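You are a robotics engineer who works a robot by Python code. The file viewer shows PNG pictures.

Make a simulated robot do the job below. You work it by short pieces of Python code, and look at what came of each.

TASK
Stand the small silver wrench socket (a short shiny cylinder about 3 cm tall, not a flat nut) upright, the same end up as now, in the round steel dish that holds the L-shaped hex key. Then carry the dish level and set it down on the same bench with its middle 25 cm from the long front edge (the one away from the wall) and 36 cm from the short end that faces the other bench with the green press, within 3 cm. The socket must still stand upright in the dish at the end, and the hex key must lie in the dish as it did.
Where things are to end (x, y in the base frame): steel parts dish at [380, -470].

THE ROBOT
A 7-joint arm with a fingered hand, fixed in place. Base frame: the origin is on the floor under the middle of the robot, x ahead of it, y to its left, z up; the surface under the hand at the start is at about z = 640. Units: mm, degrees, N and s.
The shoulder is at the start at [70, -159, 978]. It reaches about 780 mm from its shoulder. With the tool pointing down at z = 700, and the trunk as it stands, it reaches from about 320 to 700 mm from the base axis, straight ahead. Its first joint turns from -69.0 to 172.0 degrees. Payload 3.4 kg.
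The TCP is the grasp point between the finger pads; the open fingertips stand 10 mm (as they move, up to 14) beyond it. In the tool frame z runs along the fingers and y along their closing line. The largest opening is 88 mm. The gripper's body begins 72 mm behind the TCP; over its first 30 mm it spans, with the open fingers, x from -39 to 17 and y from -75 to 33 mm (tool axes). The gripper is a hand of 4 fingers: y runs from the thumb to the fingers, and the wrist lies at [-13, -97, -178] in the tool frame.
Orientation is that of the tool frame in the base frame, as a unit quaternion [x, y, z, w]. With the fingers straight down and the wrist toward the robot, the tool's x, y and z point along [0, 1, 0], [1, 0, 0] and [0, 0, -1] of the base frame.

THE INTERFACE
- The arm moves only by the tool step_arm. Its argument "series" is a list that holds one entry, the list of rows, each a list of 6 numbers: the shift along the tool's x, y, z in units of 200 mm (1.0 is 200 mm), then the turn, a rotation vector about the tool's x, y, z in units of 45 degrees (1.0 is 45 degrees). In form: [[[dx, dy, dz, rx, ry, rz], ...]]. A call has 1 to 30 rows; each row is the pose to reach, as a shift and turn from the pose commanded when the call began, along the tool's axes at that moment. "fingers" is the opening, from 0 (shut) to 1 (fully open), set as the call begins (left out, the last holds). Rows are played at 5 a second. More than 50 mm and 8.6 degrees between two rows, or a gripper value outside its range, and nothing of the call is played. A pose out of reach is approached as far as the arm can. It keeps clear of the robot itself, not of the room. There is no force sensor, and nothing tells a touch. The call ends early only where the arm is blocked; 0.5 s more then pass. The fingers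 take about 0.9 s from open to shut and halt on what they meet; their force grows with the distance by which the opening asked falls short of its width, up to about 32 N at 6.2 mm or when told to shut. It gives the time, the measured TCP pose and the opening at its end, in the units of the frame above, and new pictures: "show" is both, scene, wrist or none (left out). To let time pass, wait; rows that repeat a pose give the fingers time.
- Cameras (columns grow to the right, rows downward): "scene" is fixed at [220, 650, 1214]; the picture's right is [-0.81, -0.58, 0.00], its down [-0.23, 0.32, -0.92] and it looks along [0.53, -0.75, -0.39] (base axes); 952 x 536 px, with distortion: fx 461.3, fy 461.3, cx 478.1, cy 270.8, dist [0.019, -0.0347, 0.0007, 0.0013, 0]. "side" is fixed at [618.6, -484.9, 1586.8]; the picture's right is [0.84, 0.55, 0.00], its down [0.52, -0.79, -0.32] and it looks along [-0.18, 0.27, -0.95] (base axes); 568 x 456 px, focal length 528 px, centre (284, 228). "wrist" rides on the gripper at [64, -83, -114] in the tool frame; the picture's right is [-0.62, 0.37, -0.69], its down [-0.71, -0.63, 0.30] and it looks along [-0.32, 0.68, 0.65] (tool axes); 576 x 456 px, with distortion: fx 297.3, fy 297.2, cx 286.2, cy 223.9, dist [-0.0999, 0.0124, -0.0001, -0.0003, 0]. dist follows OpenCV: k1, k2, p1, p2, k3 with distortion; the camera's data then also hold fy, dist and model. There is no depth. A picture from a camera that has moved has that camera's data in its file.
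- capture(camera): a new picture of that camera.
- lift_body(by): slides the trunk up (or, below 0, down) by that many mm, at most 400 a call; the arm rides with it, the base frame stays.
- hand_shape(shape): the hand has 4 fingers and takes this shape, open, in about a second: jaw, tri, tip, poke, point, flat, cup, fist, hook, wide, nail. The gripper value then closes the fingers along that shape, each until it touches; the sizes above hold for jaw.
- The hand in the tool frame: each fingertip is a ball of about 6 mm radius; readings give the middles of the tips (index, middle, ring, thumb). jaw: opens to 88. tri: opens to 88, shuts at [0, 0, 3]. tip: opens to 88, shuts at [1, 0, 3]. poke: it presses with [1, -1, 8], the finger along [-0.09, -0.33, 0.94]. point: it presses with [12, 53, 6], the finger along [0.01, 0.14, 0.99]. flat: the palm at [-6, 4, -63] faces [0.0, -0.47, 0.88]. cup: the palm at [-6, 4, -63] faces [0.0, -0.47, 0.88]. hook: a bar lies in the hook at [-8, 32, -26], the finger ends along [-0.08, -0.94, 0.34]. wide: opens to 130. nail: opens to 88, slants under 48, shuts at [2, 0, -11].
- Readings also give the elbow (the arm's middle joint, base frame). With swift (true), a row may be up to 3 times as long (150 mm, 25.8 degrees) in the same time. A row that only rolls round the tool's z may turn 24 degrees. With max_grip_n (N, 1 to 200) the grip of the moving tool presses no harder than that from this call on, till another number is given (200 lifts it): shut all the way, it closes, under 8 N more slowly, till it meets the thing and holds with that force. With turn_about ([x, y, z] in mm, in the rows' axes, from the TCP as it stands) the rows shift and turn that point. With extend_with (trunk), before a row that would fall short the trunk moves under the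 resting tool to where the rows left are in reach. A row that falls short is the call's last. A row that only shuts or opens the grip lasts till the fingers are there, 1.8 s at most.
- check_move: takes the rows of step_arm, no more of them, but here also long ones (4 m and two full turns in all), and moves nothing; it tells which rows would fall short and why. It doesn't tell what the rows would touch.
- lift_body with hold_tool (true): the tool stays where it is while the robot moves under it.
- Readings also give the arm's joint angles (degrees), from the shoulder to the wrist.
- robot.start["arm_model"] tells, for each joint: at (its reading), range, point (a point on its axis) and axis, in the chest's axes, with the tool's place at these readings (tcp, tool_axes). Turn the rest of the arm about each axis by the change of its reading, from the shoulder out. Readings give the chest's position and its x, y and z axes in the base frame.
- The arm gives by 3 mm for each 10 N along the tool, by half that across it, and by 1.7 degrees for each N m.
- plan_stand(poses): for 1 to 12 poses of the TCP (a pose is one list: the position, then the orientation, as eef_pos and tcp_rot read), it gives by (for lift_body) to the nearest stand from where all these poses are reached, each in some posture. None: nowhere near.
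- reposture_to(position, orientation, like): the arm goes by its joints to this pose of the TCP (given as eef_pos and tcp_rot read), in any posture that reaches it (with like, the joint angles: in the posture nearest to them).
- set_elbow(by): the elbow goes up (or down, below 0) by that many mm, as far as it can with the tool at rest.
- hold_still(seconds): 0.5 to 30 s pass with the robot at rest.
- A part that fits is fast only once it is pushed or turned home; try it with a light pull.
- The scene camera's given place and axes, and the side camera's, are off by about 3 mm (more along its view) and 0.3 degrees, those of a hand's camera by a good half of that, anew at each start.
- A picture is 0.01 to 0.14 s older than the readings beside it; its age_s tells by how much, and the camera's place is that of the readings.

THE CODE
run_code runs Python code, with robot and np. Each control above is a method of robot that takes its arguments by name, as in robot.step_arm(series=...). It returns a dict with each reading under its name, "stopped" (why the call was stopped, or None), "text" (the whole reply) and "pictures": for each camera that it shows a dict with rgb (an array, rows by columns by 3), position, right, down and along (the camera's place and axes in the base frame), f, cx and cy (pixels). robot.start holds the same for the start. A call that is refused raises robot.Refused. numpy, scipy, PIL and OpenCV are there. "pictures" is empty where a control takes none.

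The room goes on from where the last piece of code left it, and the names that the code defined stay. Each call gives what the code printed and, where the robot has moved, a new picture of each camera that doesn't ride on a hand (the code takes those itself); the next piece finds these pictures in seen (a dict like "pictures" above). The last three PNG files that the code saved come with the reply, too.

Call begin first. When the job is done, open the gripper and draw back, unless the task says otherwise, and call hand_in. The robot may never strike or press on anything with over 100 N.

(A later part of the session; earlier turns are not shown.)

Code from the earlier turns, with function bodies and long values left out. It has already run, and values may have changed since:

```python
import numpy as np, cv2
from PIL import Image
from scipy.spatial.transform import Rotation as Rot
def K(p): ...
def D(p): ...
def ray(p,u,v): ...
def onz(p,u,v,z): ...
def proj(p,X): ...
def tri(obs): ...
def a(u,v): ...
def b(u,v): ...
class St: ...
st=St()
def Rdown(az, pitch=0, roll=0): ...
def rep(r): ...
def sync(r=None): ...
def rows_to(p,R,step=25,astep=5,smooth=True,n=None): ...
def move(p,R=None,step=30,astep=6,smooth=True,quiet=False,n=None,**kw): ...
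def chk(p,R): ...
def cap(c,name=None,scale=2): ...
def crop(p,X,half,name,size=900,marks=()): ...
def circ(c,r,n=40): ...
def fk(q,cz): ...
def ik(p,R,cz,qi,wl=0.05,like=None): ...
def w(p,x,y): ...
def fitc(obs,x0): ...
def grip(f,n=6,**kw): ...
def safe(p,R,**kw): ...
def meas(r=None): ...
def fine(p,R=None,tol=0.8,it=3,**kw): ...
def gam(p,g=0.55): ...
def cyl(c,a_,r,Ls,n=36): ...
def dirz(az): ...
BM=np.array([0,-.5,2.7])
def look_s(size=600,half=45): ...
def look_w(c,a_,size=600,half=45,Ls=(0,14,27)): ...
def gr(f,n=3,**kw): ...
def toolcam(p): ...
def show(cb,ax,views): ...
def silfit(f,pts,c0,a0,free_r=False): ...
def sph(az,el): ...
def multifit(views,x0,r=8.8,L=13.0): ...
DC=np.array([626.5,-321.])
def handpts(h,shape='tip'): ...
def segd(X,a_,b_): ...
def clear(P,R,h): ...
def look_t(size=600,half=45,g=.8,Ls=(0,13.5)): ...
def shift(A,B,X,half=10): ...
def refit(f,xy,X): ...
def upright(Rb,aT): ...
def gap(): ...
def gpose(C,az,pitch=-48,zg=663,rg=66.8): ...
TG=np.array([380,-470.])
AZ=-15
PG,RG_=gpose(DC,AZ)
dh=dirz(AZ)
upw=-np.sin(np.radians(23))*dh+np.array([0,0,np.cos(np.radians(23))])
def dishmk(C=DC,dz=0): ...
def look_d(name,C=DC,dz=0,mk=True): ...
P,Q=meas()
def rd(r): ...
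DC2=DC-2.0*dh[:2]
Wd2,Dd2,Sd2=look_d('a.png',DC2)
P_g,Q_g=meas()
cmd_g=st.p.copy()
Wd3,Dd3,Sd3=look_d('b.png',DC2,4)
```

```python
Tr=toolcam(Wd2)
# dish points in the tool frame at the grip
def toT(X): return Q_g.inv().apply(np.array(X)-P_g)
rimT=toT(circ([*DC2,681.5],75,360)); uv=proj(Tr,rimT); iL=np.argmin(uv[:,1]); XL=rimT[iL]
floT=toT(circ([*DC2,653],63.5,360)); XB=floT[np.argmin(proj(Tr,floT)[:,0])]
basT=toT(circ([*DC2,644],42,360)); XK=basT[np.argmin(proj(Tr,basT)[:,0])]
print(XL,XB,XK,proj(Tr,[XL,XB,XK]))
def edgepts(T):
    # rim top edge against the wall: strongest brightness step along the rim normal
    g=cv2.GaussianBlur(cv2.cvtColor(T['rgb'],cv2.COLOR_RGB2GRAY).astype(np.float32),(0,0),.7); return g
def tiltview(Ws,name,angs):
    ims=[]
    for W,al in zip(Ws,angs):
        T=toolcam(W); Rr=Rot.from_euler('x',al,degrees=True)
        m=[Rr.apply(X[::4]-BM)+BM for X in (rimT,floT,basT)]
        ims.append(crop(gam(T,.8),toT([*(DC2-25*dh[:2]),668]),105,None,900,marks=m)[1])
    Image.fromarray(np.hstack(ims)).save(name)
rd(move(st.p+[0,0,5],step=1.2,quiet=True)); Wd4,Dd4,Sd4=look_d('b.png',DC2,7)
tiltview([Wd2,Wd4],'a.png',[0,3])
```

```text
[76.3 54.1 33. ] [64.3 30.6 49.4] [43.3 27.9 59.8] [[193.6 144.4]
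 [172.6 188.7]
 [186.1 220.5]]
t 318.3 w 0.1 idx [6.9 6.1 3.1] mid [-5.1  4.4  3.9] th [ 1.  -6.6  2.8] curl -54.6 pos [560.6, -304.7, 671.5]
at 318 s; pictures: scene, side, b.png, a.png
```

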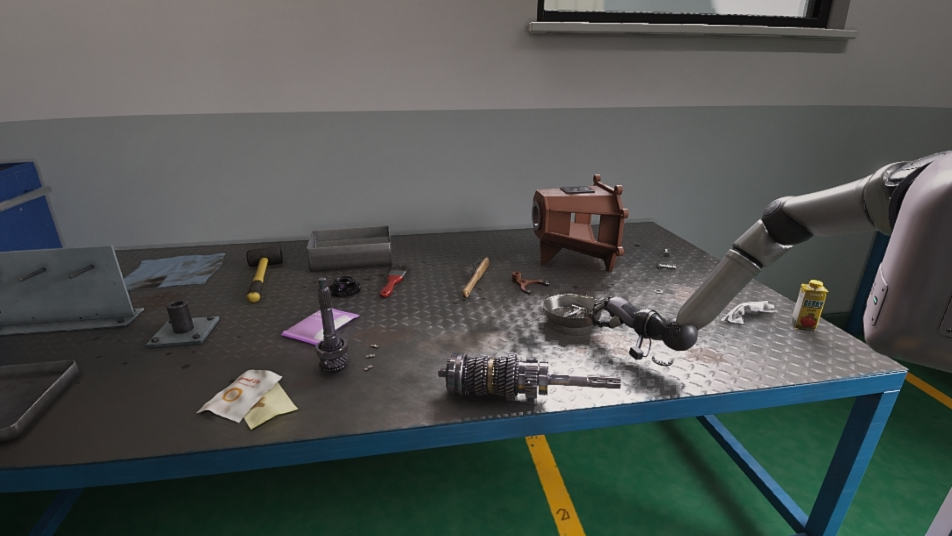

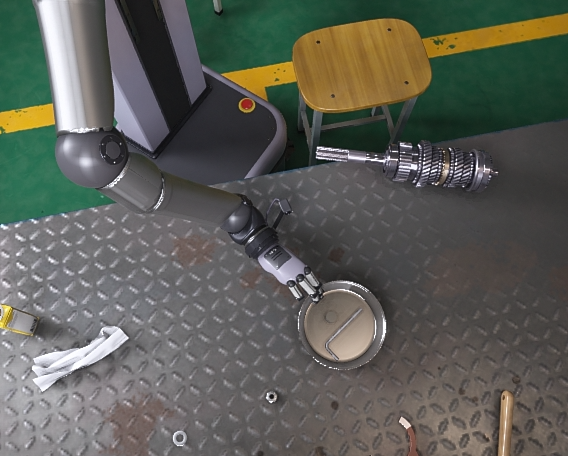

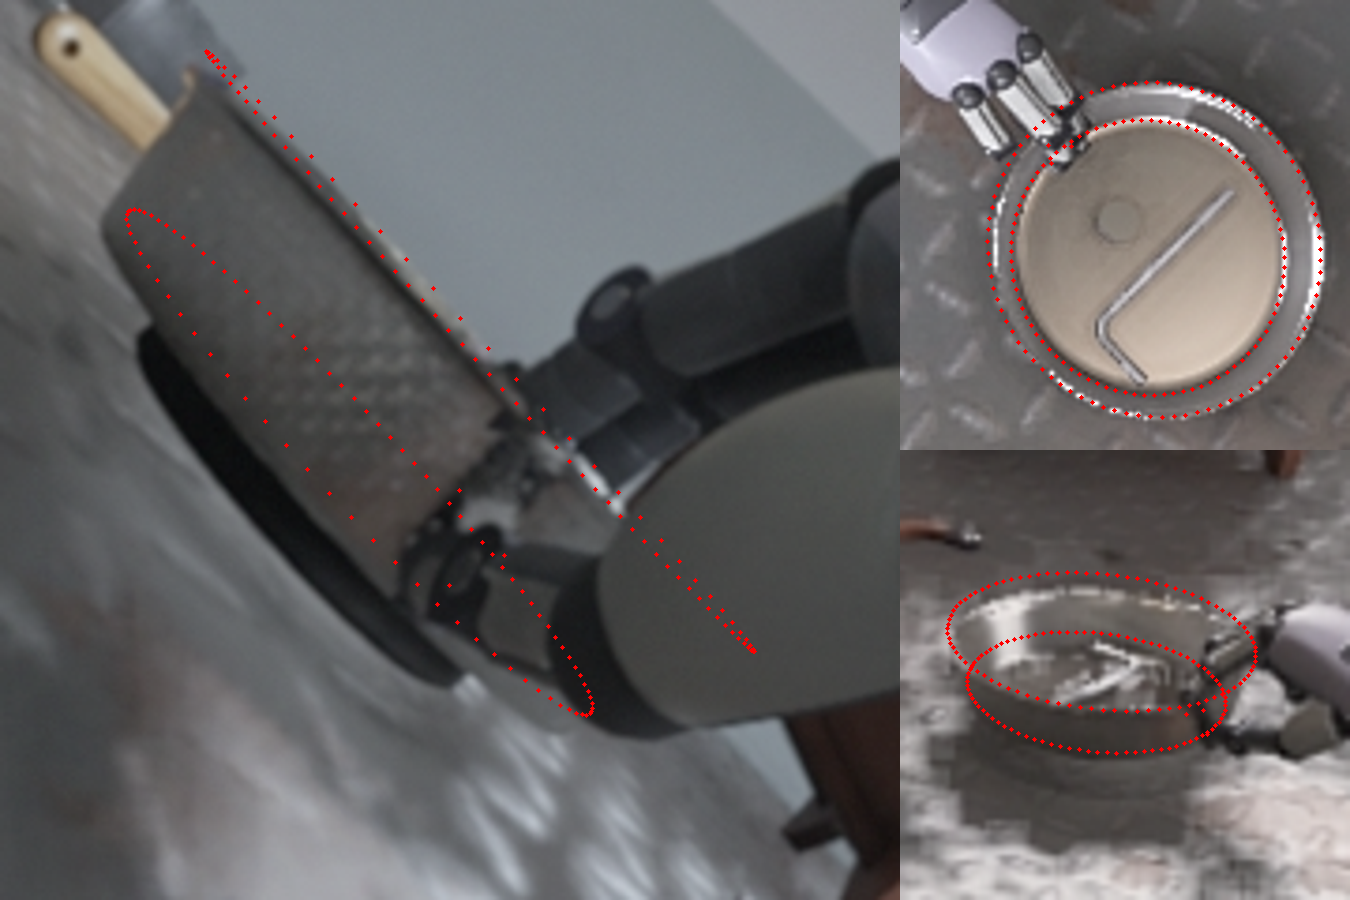

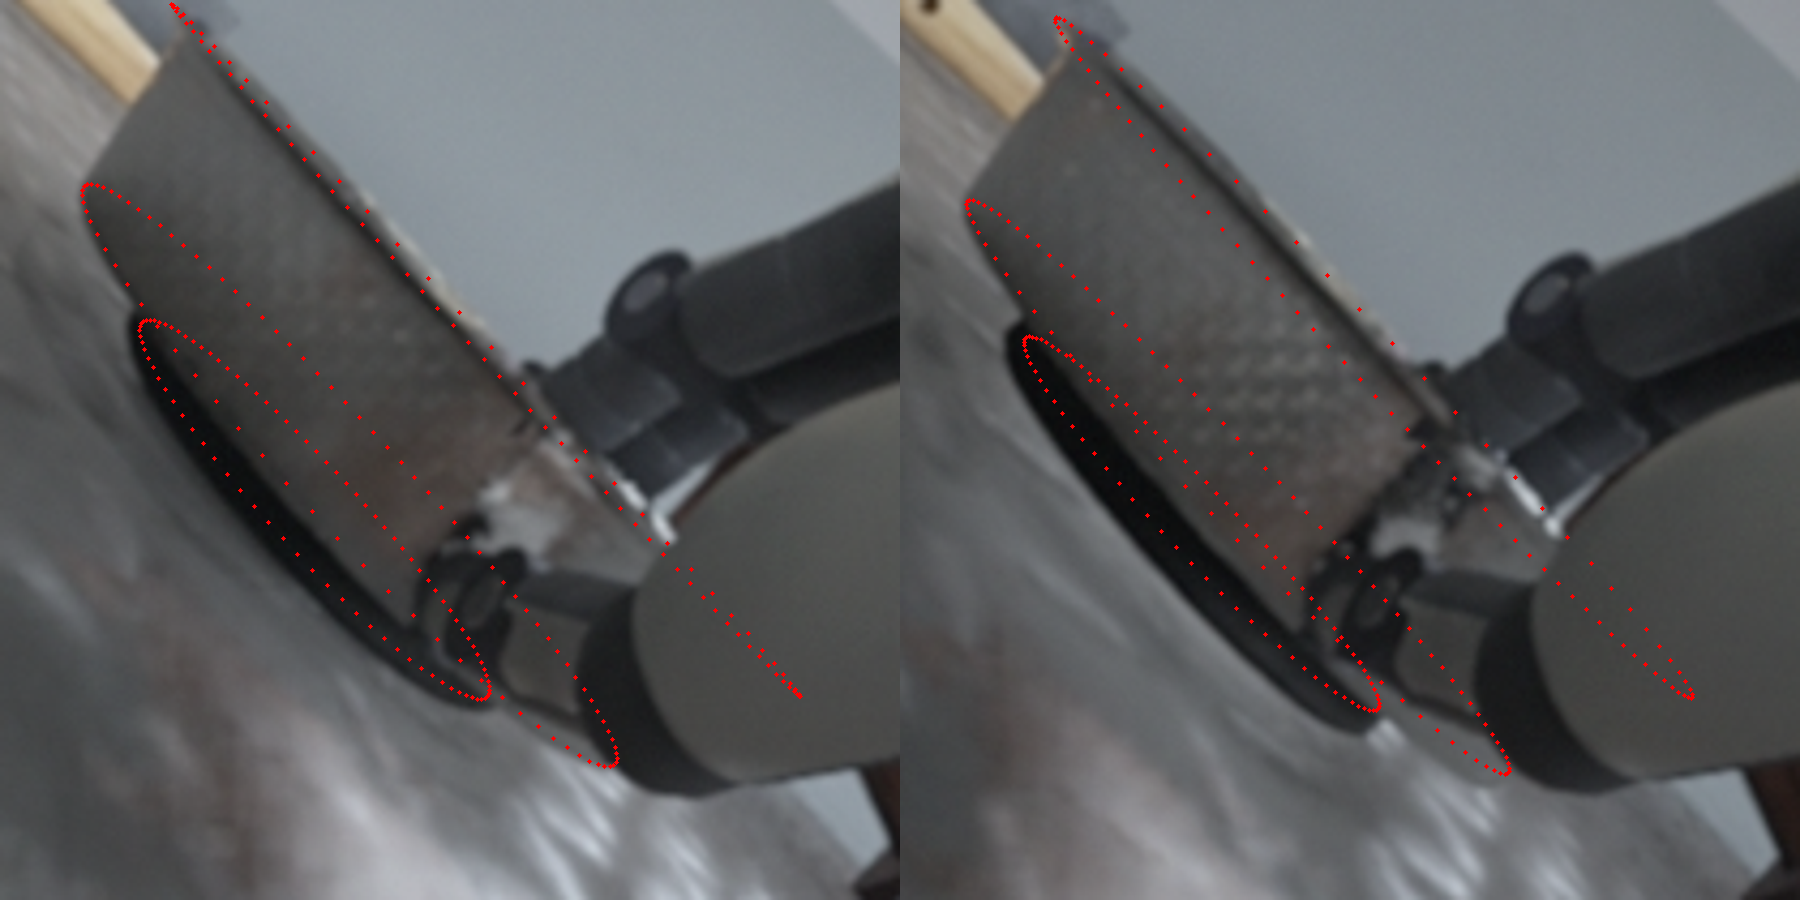

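```python
def Gpt(): return st.p+st.R.apply(BM)
def gmove(G,pitch,az=None,**kw):
    R=Rdown(AZ if az is None else az,pitch,0); return move(np.array(G)-R.apply(BM),R,**kw)
def alpha(W):
    T=toolcam(W); out=[]
    for X,h in ((XB,9),(XK,9)):
        u,v=proj(Tr,X)[0].round().astype(int); k=4; m=22
        g=lambda p,h:cv2.resize(cv2.cvtColor(p['rgb'][v-h:v+h,u-h:u+h],cv2.COLOR_RGB2GRAY).astype(np.float32),None,fx=k,fy=k,interpolation=cv2.INTER_CUBIC)
        mm=cv2.matchTemplate(g(T,h+m),g(Tr,h),cv2.TM_CCOEFF_NORMED); _,mx,_,l=cv2.minMaxLoc(mm); d=np.array(l)/k-m
        j=proj(Tr,Rot.from_euler('x',1,degrees=True).apply(X-BM)+BM)[0]-proj(Tr,X)[0]
        out.append('%.1f deg (d %s q %.2f)'%(d@j/(j@j),d,mx))
    return out
print(alpha(Wd3),alpha(Wd4))
gr(0,4,max_grip_n=21); gr(0,4,max_grip_n=26); Wd5=cap('wrist'); print(alpha(Wd5))
G0=Gpt(); rd(gmove(G0,-51,astep=0.6,quiet=True)); Wd6,Dd6,Sd6=look_d('b.png',DC2,7); print(alpha(Wd6))
tiltview([Wd5,Wd6],'a.png',[4,6])
```

```text
['1.3 deg (d [-1.5  1.5] q 0.99)', '1.2 deg (d [-1.5  1.2] q 0.98)'] ['2.7 deg (d [-4.  2.] q 0.96)', '3.0 deg (d [-4.8  2.2] q 0.92)']
t 319.2 w 0.0 idx [7.1 5.1 2.8] mid [-8.2  5.   4.6] th [ 0.2 -5.9  2.3] curl -54.6 pos [560.7, -304.6, 671.4] 
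t 320.6 w 0.0 idx [9.  3.5 2.6] mid [-7.3  5.1  4.7] th [-0.1 -5.1  3. ] curl -54.6 pos [560.7, -304.6, 671.4] 
['5.1 deg (d [-7.5  3.8] q 0.98)', '4.4 deg (d [-6.2  4.2] q 0.97)']
t 322.4 w 0.0 idx [6.7 4.9 3.3] mid [-7.2  4.   4.3] th [-0.1 -5.1  3. ] curl -54.6 pos [560.5, -304.4, 671.7] 
['2.0 deg (d [-0.2  4.5] q 0.87)', '1.7 deg (d [-0.2  4. ] q 0.97)']
at 322 s; pictures: scene, side, b.png, a.png
```

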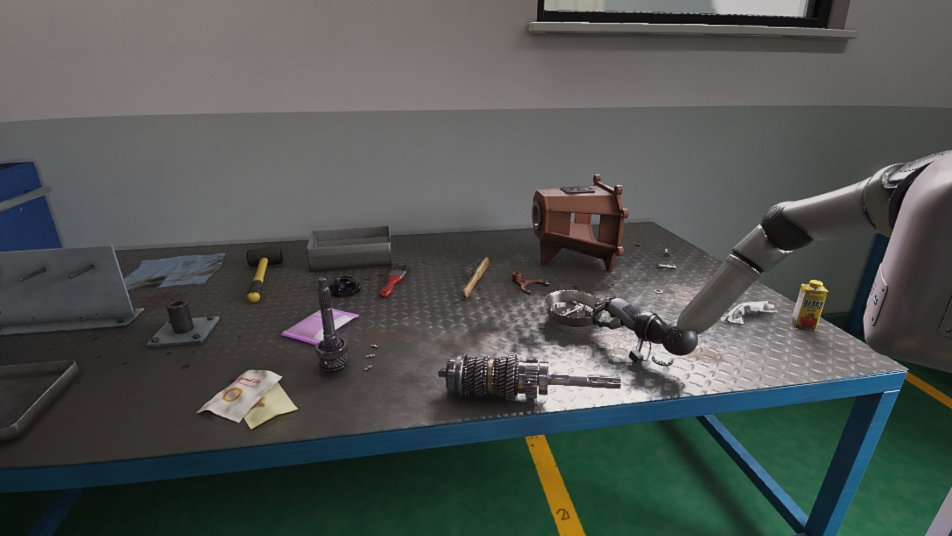

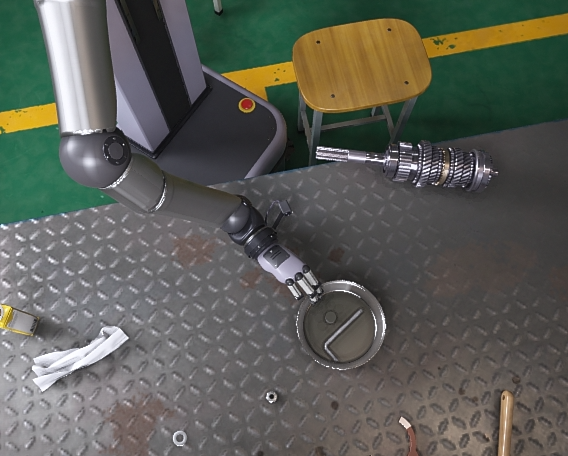

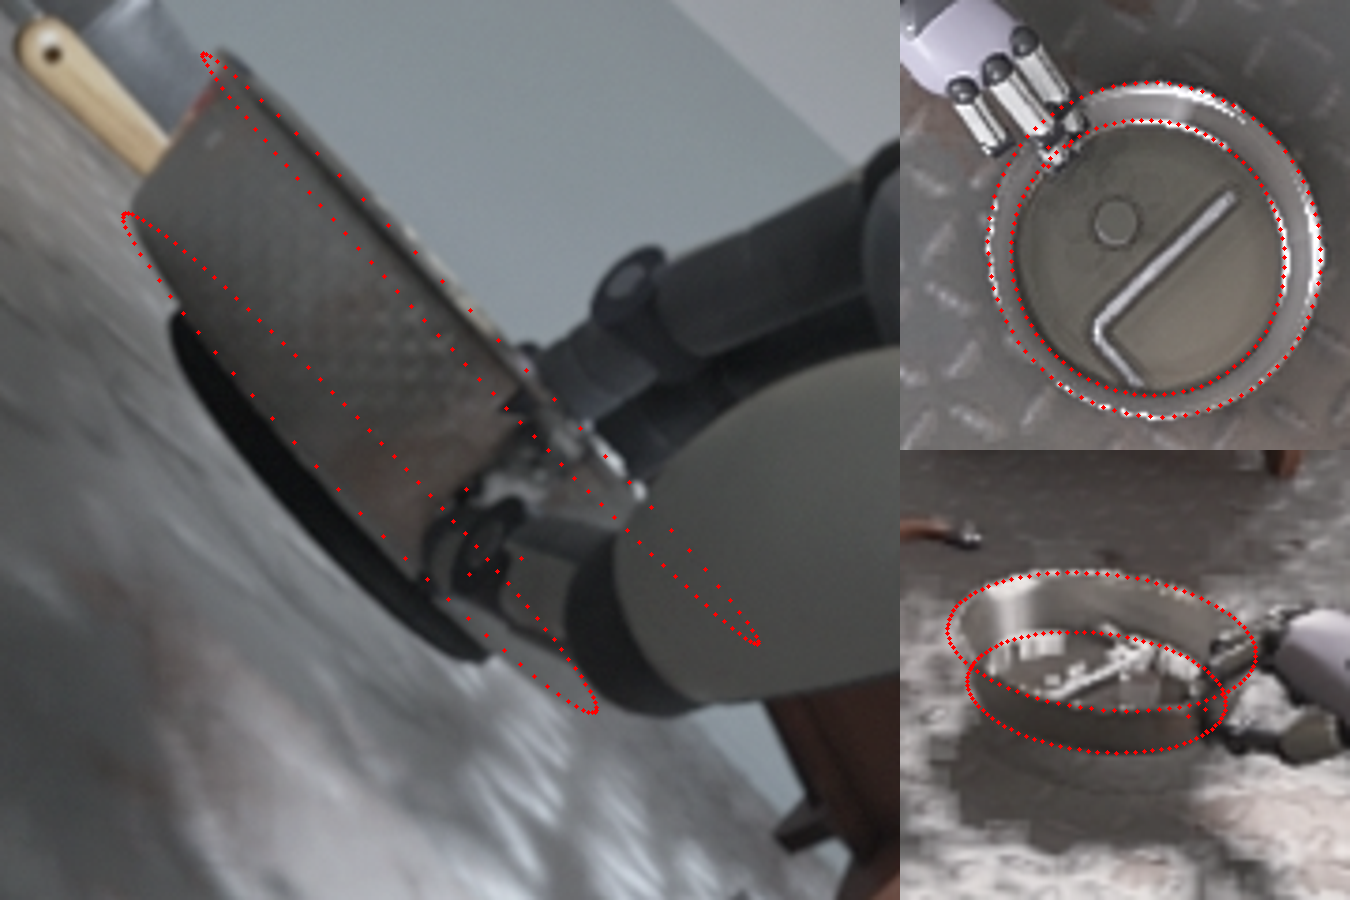

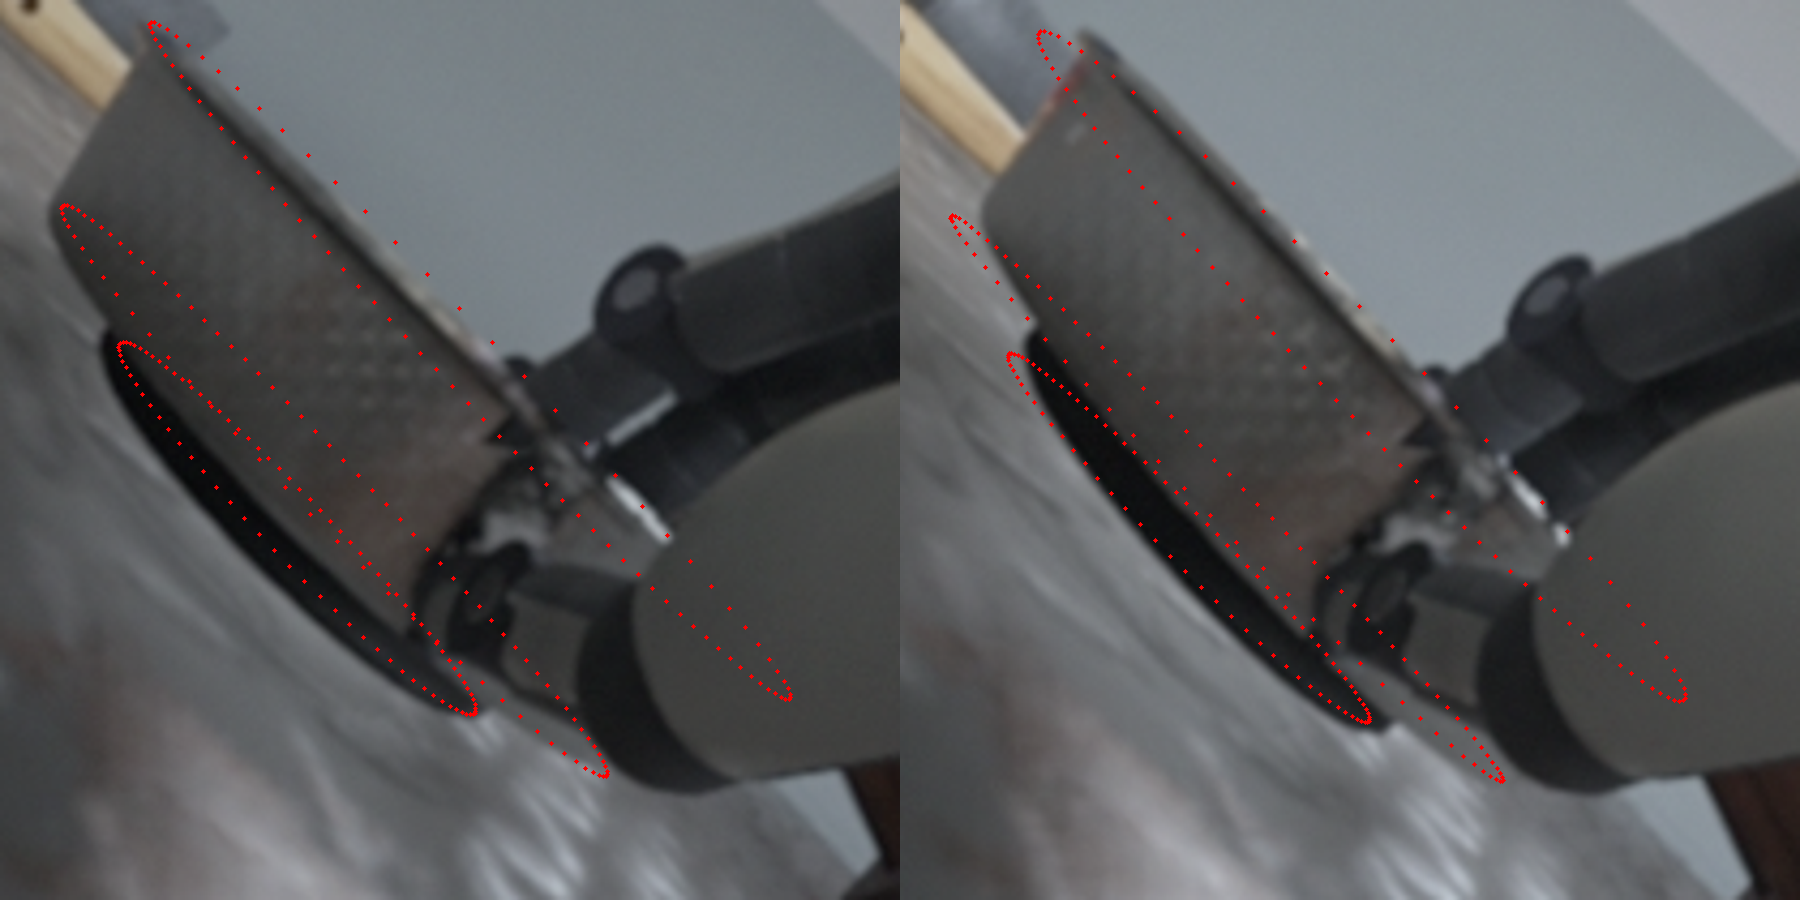

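```python
ims=[];ims2=[]
for i in range(4):
    rd(robot.hold_still(seconds=0.7)); W=cap('wrist'); Dd=cap('side'); print(alpha(W))
    ims.append(crop(gam(toolcam(W),.8),toT([*(DC2-25*dh[:2]),668]),105,None,450)[1]); ims2.append(crop(gam(Dd,.8),[*DC2,675],52,None,450)[1])
Image.fromarray(np.vstack([np.hstack(ims),np.hstack(ims2)])).save('a.png')
```

```text
t 323.1 w 0.0 idx [6.7 4.9 3.3] mid [-7.2  4.   4.3] th [-0.1 -5.1  3. ] curl -54.6 pos [560.5, -304.4, 671.8] 
['-5.6 deg (d [ 6.2 -6.2] q 0.86)', '1.7 deg (d [-0.5  3.8] q 0.97)']
t 323.8 w 0.0 idx [6.7 4.9 3.3] mid [-7.2  4.   4.3] th [-0.1 -5.1  3. ] curl -54.6 pos [560.5, -304.5, 671.9] 
['-5.4 deg (d [ 6. -6.] q 0.86)', '1.7 deg (d [-0.5  3.8] q 0.97)']
t 324.5 w 0.0 idx [6.7 4.8 1.8] mid [-7.2  4.   4.3] th [-0.4 -5.   1.5] curl -54.6 pos [560.5, -304.5, 671.9] 
['-5.3 deg (d [ 5.8 -6. ] q 0.86)', '2.2 deg (d [-0.8  4.5] q 0.97)']
t 325.2 w 0.0 idx [6.7 4.8 1.8] mid [-7.2  4.   4.3] th [-0.4 -5.   1.5] curl -54.6 pos [560.5, -304.5, 671.9] 
['-5.3 deg (d [ 5.8 -6. ] q 0.86)', '2.2 deg (d [-0.8  4.5] q 0.97)']
at 325 s; pictures: scene, side, a.png
```

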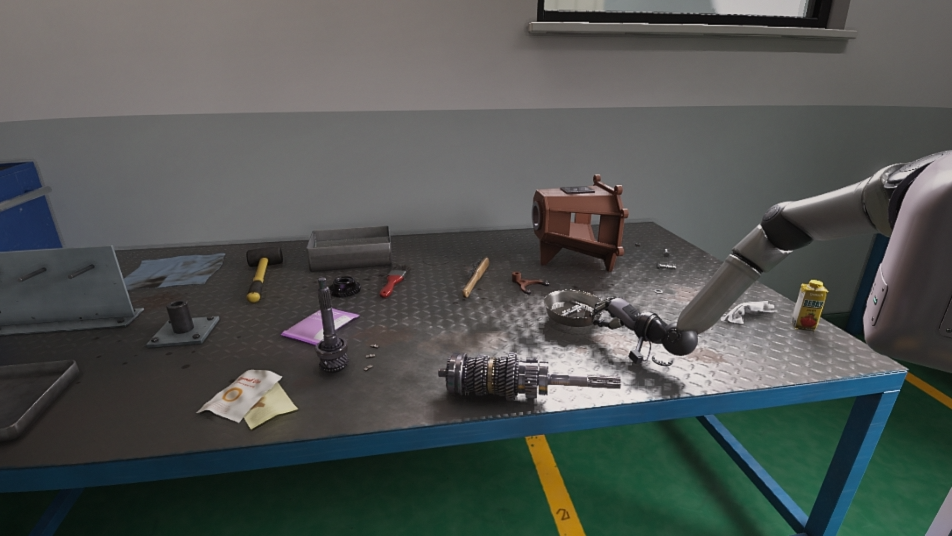

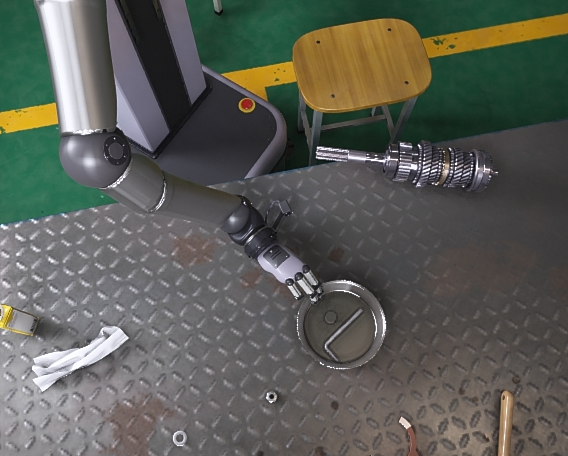

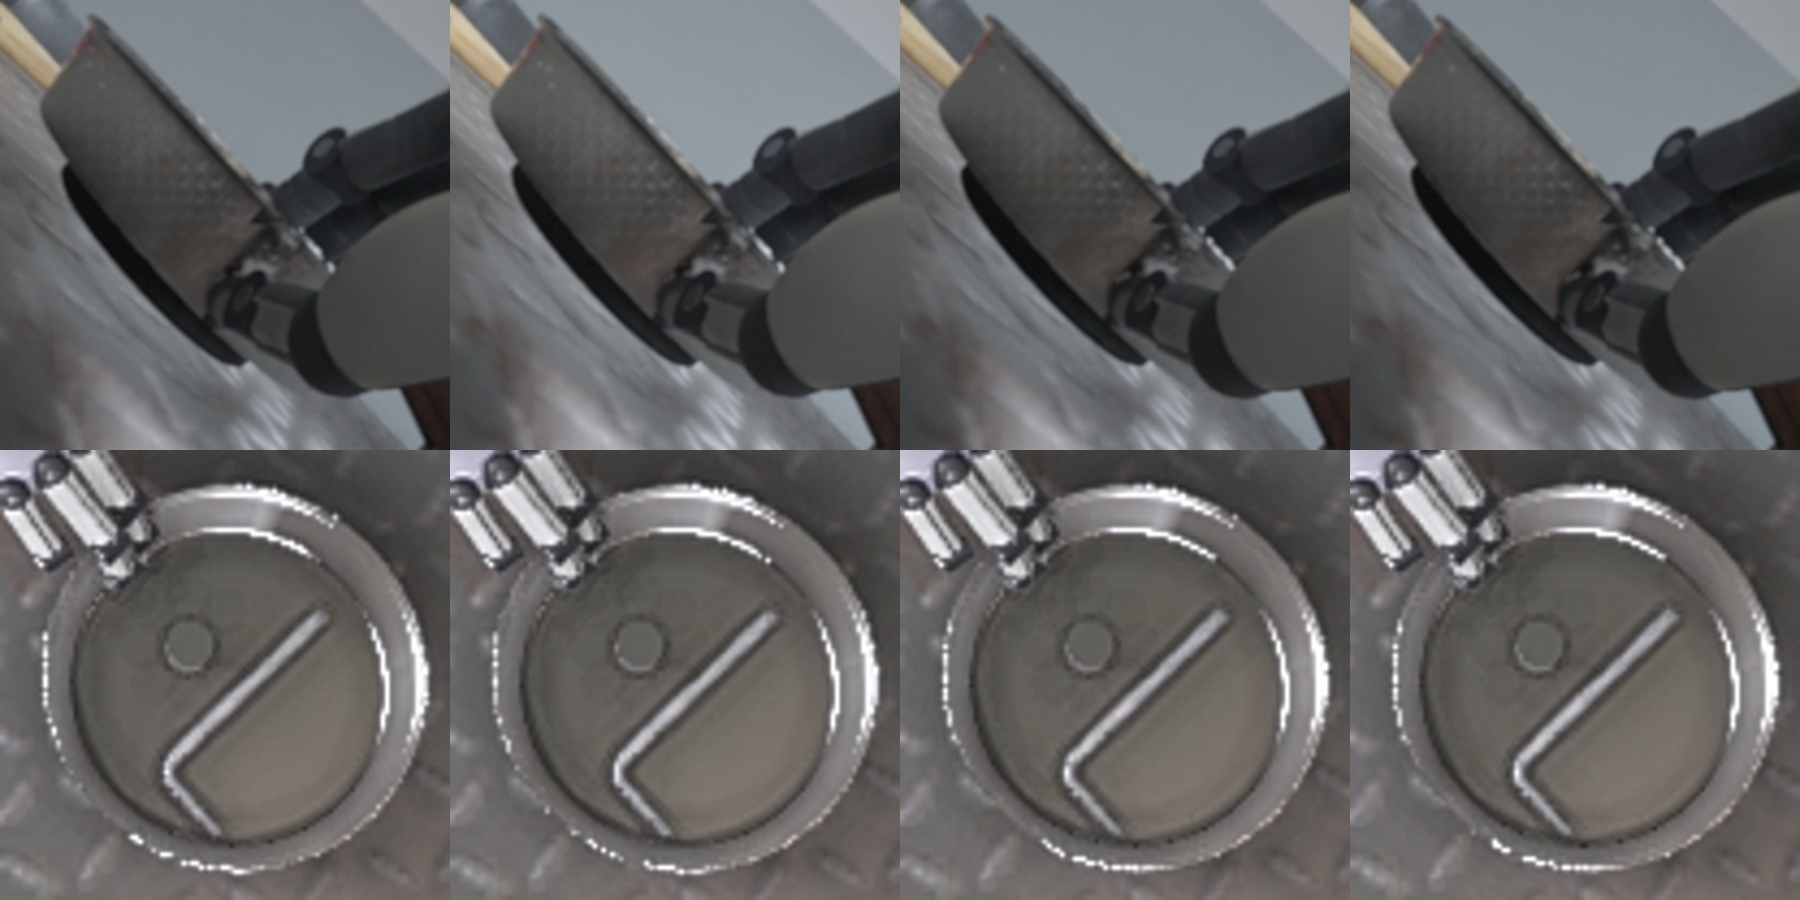

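```python
shiftT=np.r_[TG-DC2,0]; print(shiftT)
print(robot.check_move(series=[rows_to(st.p+shiftT+[0,0,12],st.R,20,8,False)])['text'])
def status(name):
    W=cap('wrist'); Dd=cap('side'); S=cap('scene'); P,Q=meas(); d=P-P_g; C=DC2+d[:2]
    print(alpha(W)[1],'dish ~',C,'dz %.1f'%d[2],'J',st.last['joint angles'])
    m=dishmk(C,d[2])
    i1=crop(gam(toolcam(W),.8),toT([*(DC2-25*dh[:2]),668]),105,None,600)[1]
    i2=crop(gam(Dd,.8),[*C,672+d[2]],55,None,600,marks=m[:1])[1]; i3=crop(gam(S,.8),[*C,668+d[2]],45,None,600,marks=m[:1])[1]
    Image.fromarray(np.hstack([i1,i2,i3])).save(name); return W,Dd,S
rd(move(st.p+[0,0,12],n=12,quiet=True)); status('a.png')
c0=st.p.copy()
rd(move(c0+shiftT/3,n=22,quiet=True)); status('b.png');
```

```text
[-244.6 -149.5    0. ]
every row is in reach
fingertips at the last pose, as now bent (base frame): [[321.0, -448.0, 687.0], [319.0, -462.0, 685.0], [266.0, -462.0, 716.0], [313.0, -453.0, 680.0]]
t 327.7 w 0.0 idx [6.7 4.8 1.8] mid [-7.2  4.   4.3] th [-0.9 -5.4  2.5] curl -54.6 pos [560.0, -305.0, 685.2] 
2.6 deg (d [-0.8  5.5] q 0.96) dish ~ [ 624.1 -320.6] dz 21.7 J [58.8, 51.8, 61.7, 81.6, -43.8, 71.1, -33.1]
t 332.4 w 0.0 idx [6.7 4.8 1.8] mid [-7.2  4.   4.3] th [-0.9 -5.4  2.5] curl -54.6 pos [478.2, -353.3, 685.0] 
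2.8 deg (d [-1.2  5.5] q 0.96) dish ~ [ 542.3 -368.9] dz 21.5 J [57.5, 64.3, 55.4, 91.9, -52.0, 76.8, -27.7]
at 332 s; pictures: scene, side, a.png, b.png
```

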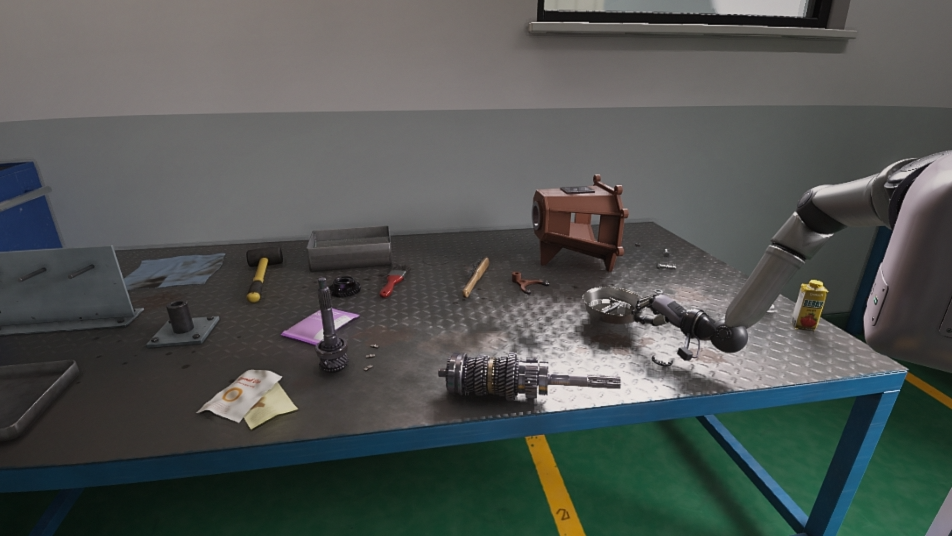

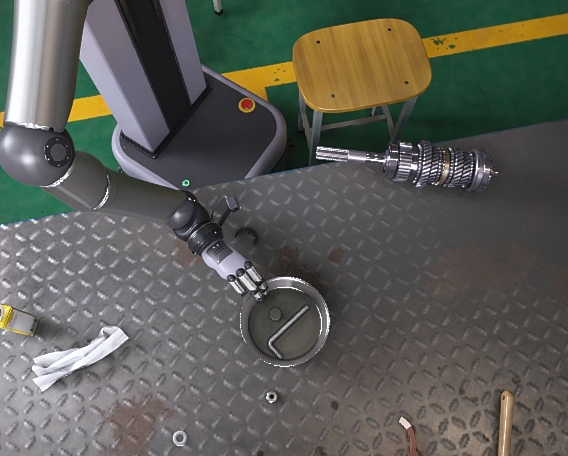

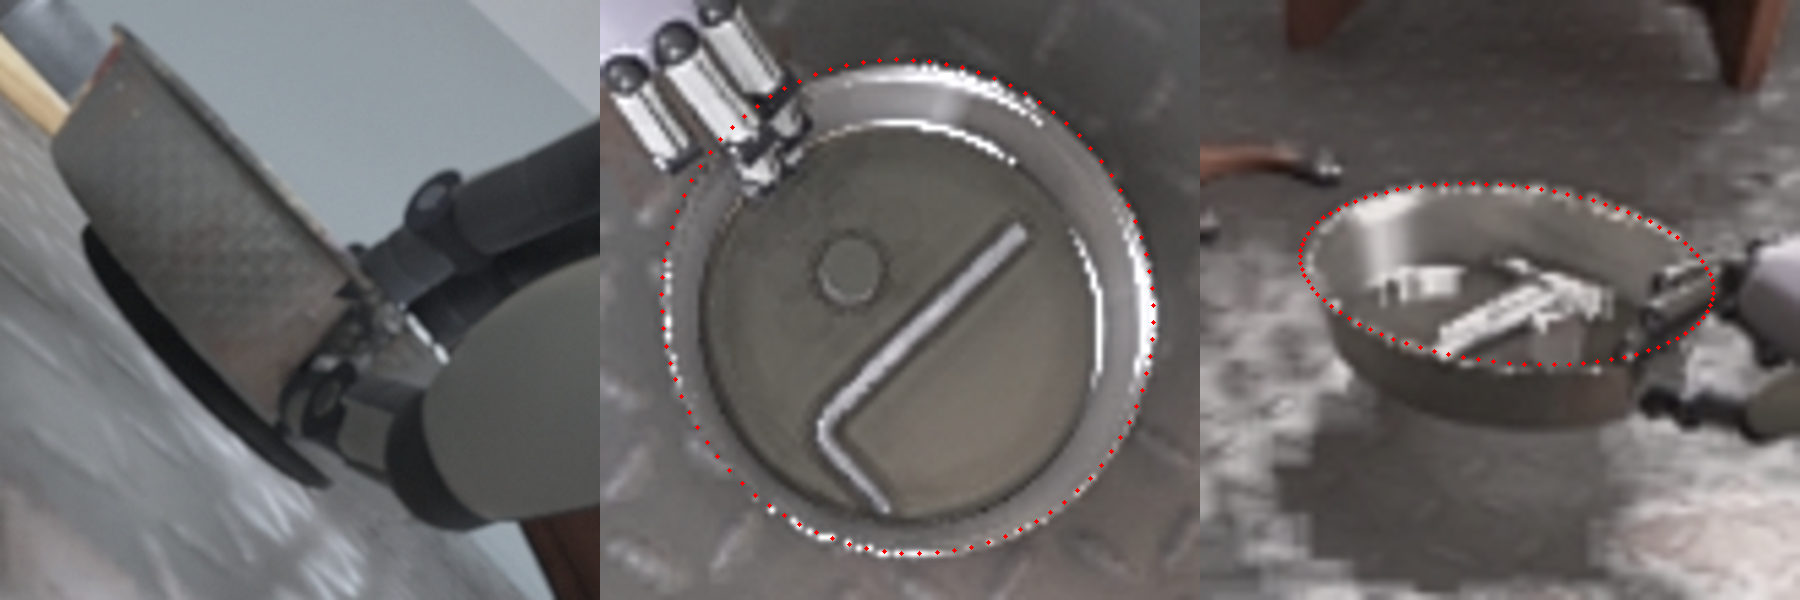

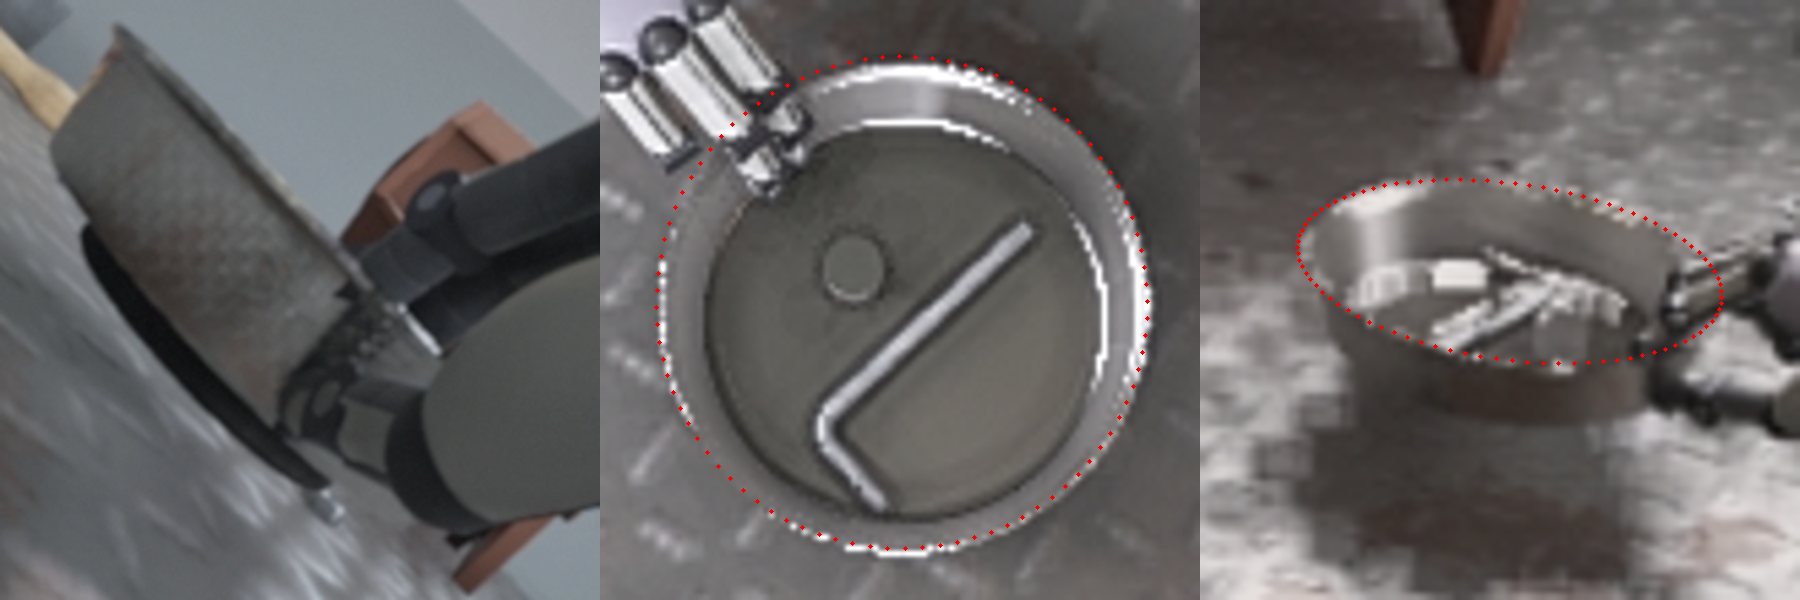

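```python
rd(move(c0+shiftT*2/3,n=22,quiet=True)); status('a.png')
rd(move(c0+shiftT,n=22,quiet=True)); status('b.png');
```

```text
t 336.9 w 0.0 idx [6.7 4.8 1.8] mid [-7.2  4.   4.3] th [-0.9 -5.4  2.5] curl -54.6 pos [397.1, -403.8, 684.2] 
2.9 deg (d [-0.8  6.2] q 0.96) dish ~ [ 461.2 -419.4] dz 20.7 J [53.7, 74.8, 50.5, 95.7, -61.3, 81.4, -20.1]
t 341.6 w 0.0 idx [6.7 4.8 1.8] mid [-7.2  4.   4.3] th [-0.3 -5.2  2.2] curl -54.6 pos [315.2, -454.7, 684.4] 
2.4 deg (d [-0.5  5.2] q 0.95) dish ~ [ 379.3 -470.3] dz 20.9 J [48.9, 80.9, 43.9, 92.9, -68.0, 88.4, -9.4]
at 342 s; pictures: scene, side, a.png, b.png
```

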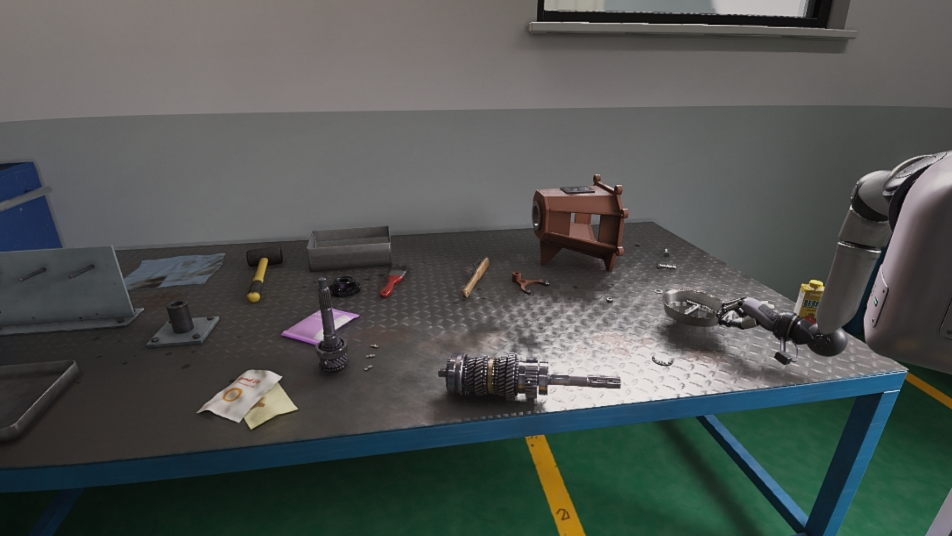

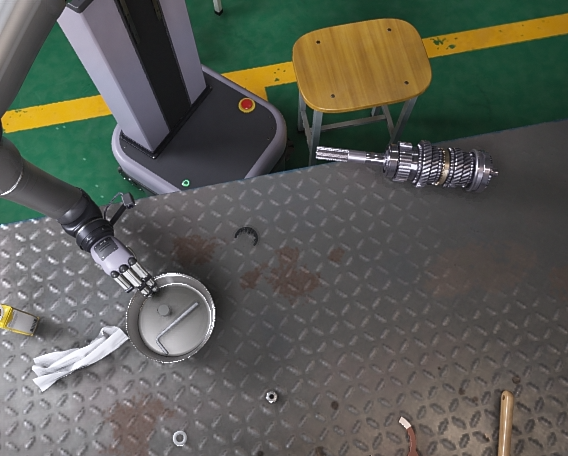

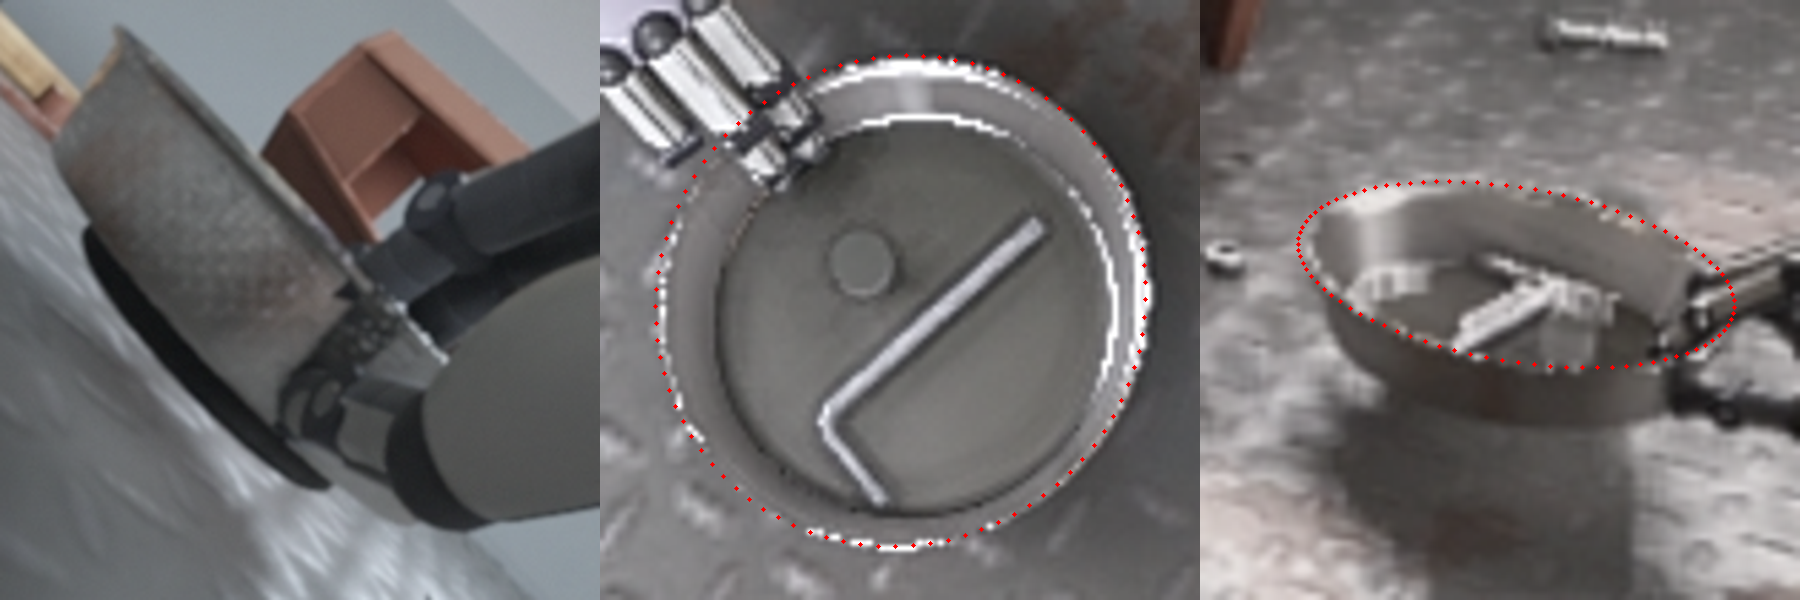

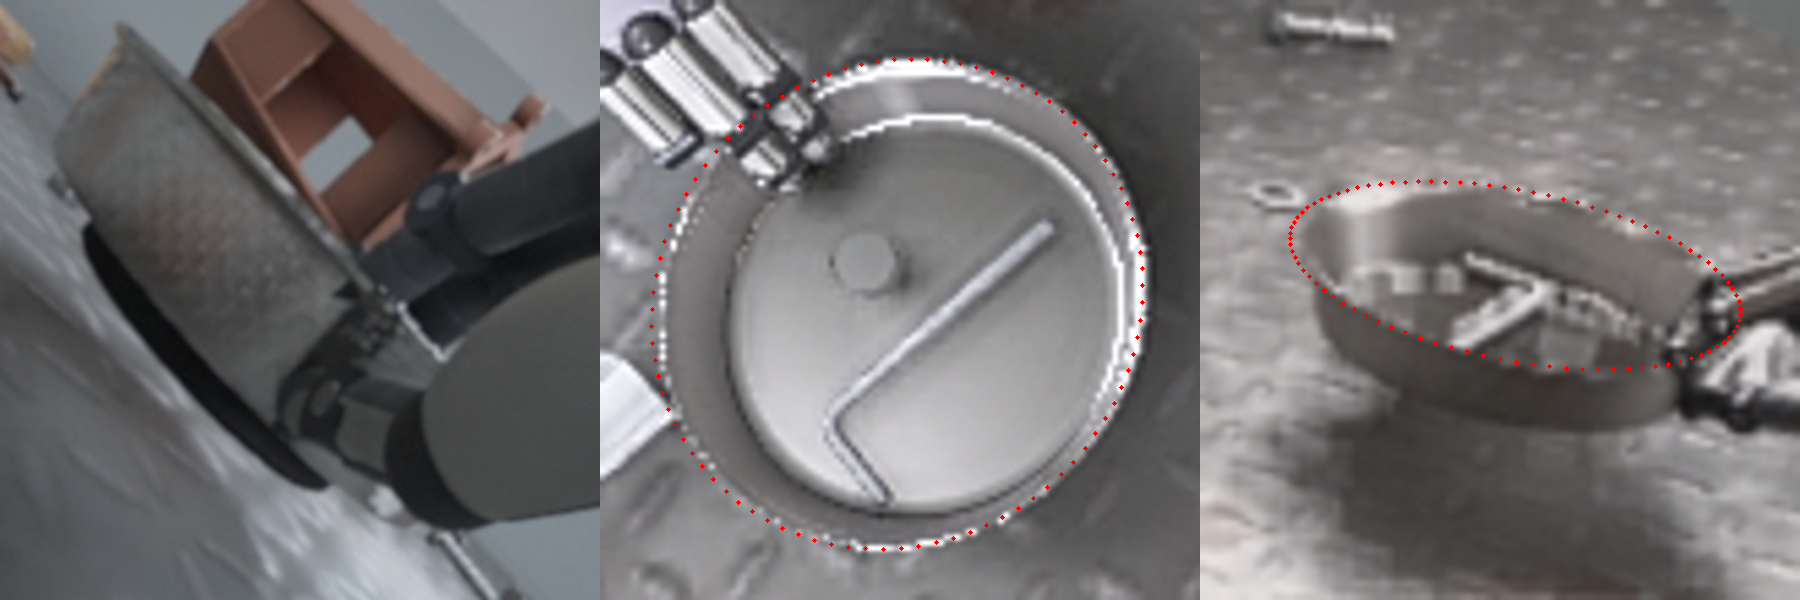

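```python
import inspect
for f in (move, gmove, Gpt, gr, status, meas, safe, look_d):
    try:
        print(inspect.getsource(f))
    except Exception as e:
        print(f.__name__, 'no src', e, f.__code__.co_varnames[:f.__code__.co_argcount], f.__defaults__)
print(st.p, P_g, cmd_g, upw, dh, TG)
status('pre')
```

```text
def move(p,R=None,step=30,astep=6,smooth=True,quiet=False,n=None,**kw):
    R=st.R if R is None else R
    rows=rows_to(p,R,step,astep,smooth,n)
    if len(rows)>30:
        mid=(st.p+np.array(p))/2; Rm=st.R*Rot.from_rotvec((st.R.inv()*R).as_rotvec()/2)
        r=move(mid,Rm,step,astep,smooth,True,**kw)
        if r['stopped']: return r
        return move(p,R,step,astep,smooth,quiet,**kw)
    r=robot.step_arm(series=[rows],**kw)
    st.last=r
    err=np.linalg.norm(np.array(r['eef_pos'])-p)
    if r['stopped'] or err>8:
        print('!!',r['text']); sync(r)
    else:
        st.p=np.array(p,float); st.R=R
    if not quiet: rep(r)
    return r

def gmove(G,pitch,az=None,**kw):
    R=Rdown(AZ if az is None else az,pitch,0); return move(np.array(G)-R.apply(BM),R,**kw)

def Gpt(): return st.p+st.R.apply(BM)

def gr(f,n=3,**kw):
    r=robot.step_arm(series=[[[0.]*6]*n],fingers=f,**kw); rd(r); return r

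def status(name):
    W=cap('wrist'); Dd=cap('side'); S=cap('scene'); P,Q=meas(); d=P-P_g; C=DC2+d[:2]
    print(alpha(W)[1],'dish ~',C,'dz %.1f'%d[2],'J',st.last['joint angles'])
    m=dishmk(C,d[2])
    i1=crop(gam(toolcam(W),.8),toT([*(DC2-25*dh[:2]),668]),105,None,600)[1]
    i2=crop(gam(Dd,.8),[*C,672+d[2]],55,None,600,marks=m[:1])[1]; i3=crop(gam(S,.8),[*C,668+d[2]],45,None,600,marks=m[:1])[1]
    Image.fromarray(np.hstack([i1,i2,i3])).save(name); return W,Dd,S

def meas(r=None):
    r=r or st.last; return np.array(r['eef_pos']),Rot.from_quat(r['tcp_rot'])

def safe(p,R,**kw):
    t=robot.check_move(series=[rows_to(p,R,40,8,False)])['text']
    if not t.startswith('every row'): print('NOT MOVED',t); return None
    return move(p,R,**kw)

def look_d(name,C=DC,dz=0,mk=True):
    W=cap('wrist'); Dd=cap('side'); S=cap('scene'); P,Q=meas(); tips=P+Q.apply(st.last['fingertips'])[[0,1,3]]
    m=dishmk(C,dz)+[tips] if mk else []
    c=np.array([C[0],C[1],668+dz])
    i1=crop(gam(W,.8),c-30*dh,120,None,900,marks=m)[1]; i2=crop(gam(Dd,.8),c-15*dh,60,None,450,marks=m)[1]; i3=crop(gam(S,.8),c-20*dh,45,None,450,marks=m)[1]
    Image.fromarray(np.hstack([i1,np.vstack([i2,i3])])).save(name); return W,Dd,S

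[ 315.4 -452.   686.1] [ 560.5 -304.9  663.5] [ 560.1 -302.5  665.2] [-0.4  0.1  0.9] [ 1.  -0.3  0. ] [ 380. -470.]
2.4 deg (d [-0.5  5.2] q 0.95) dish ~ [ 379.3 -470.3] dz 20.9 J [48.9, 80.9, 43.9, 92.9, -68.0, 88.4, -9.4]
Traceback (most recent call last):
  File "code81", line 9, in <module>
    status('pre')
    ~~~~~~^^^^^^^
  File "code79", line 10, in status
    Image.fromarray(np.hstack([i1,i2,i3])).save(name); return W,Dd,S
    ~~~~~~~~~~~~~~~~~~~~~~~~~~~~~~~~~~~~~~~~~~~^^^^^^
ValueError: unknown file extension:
at 342 s; pictures: none, as the robot has not moved
```

```python
r=move(st.p+np.array([0,0,-13.]),n=8)
status('low1.png')
```

```text
t 343.6 pos [314.2, -453.4, 672.4] rot [0.715, 0.55, 0.264, 0.341] w 0.0 stop None 
  J [47.2, 77.6, 43.5, 90.0, -65.9, 90.2, -8.3] elb [114.2, -430.9, 1004.1] chest 1072.5 
  tips [[6.7, 4.8, 1.8], [-7.2, 4.0, 4.3], [-20.4, -4.1, -54.6], [-0.3, -5.2, 2.2]]
2.2 deg (d [-0.5  4.8] q 0.96) dish ~ [ 378.3 -469. ] dz 8.9 J [47.2, 77.6, 43.5, 90.0, -65.9, 90.2, -8.3]
at 344 s; pictures: scene, side, low1.png
```

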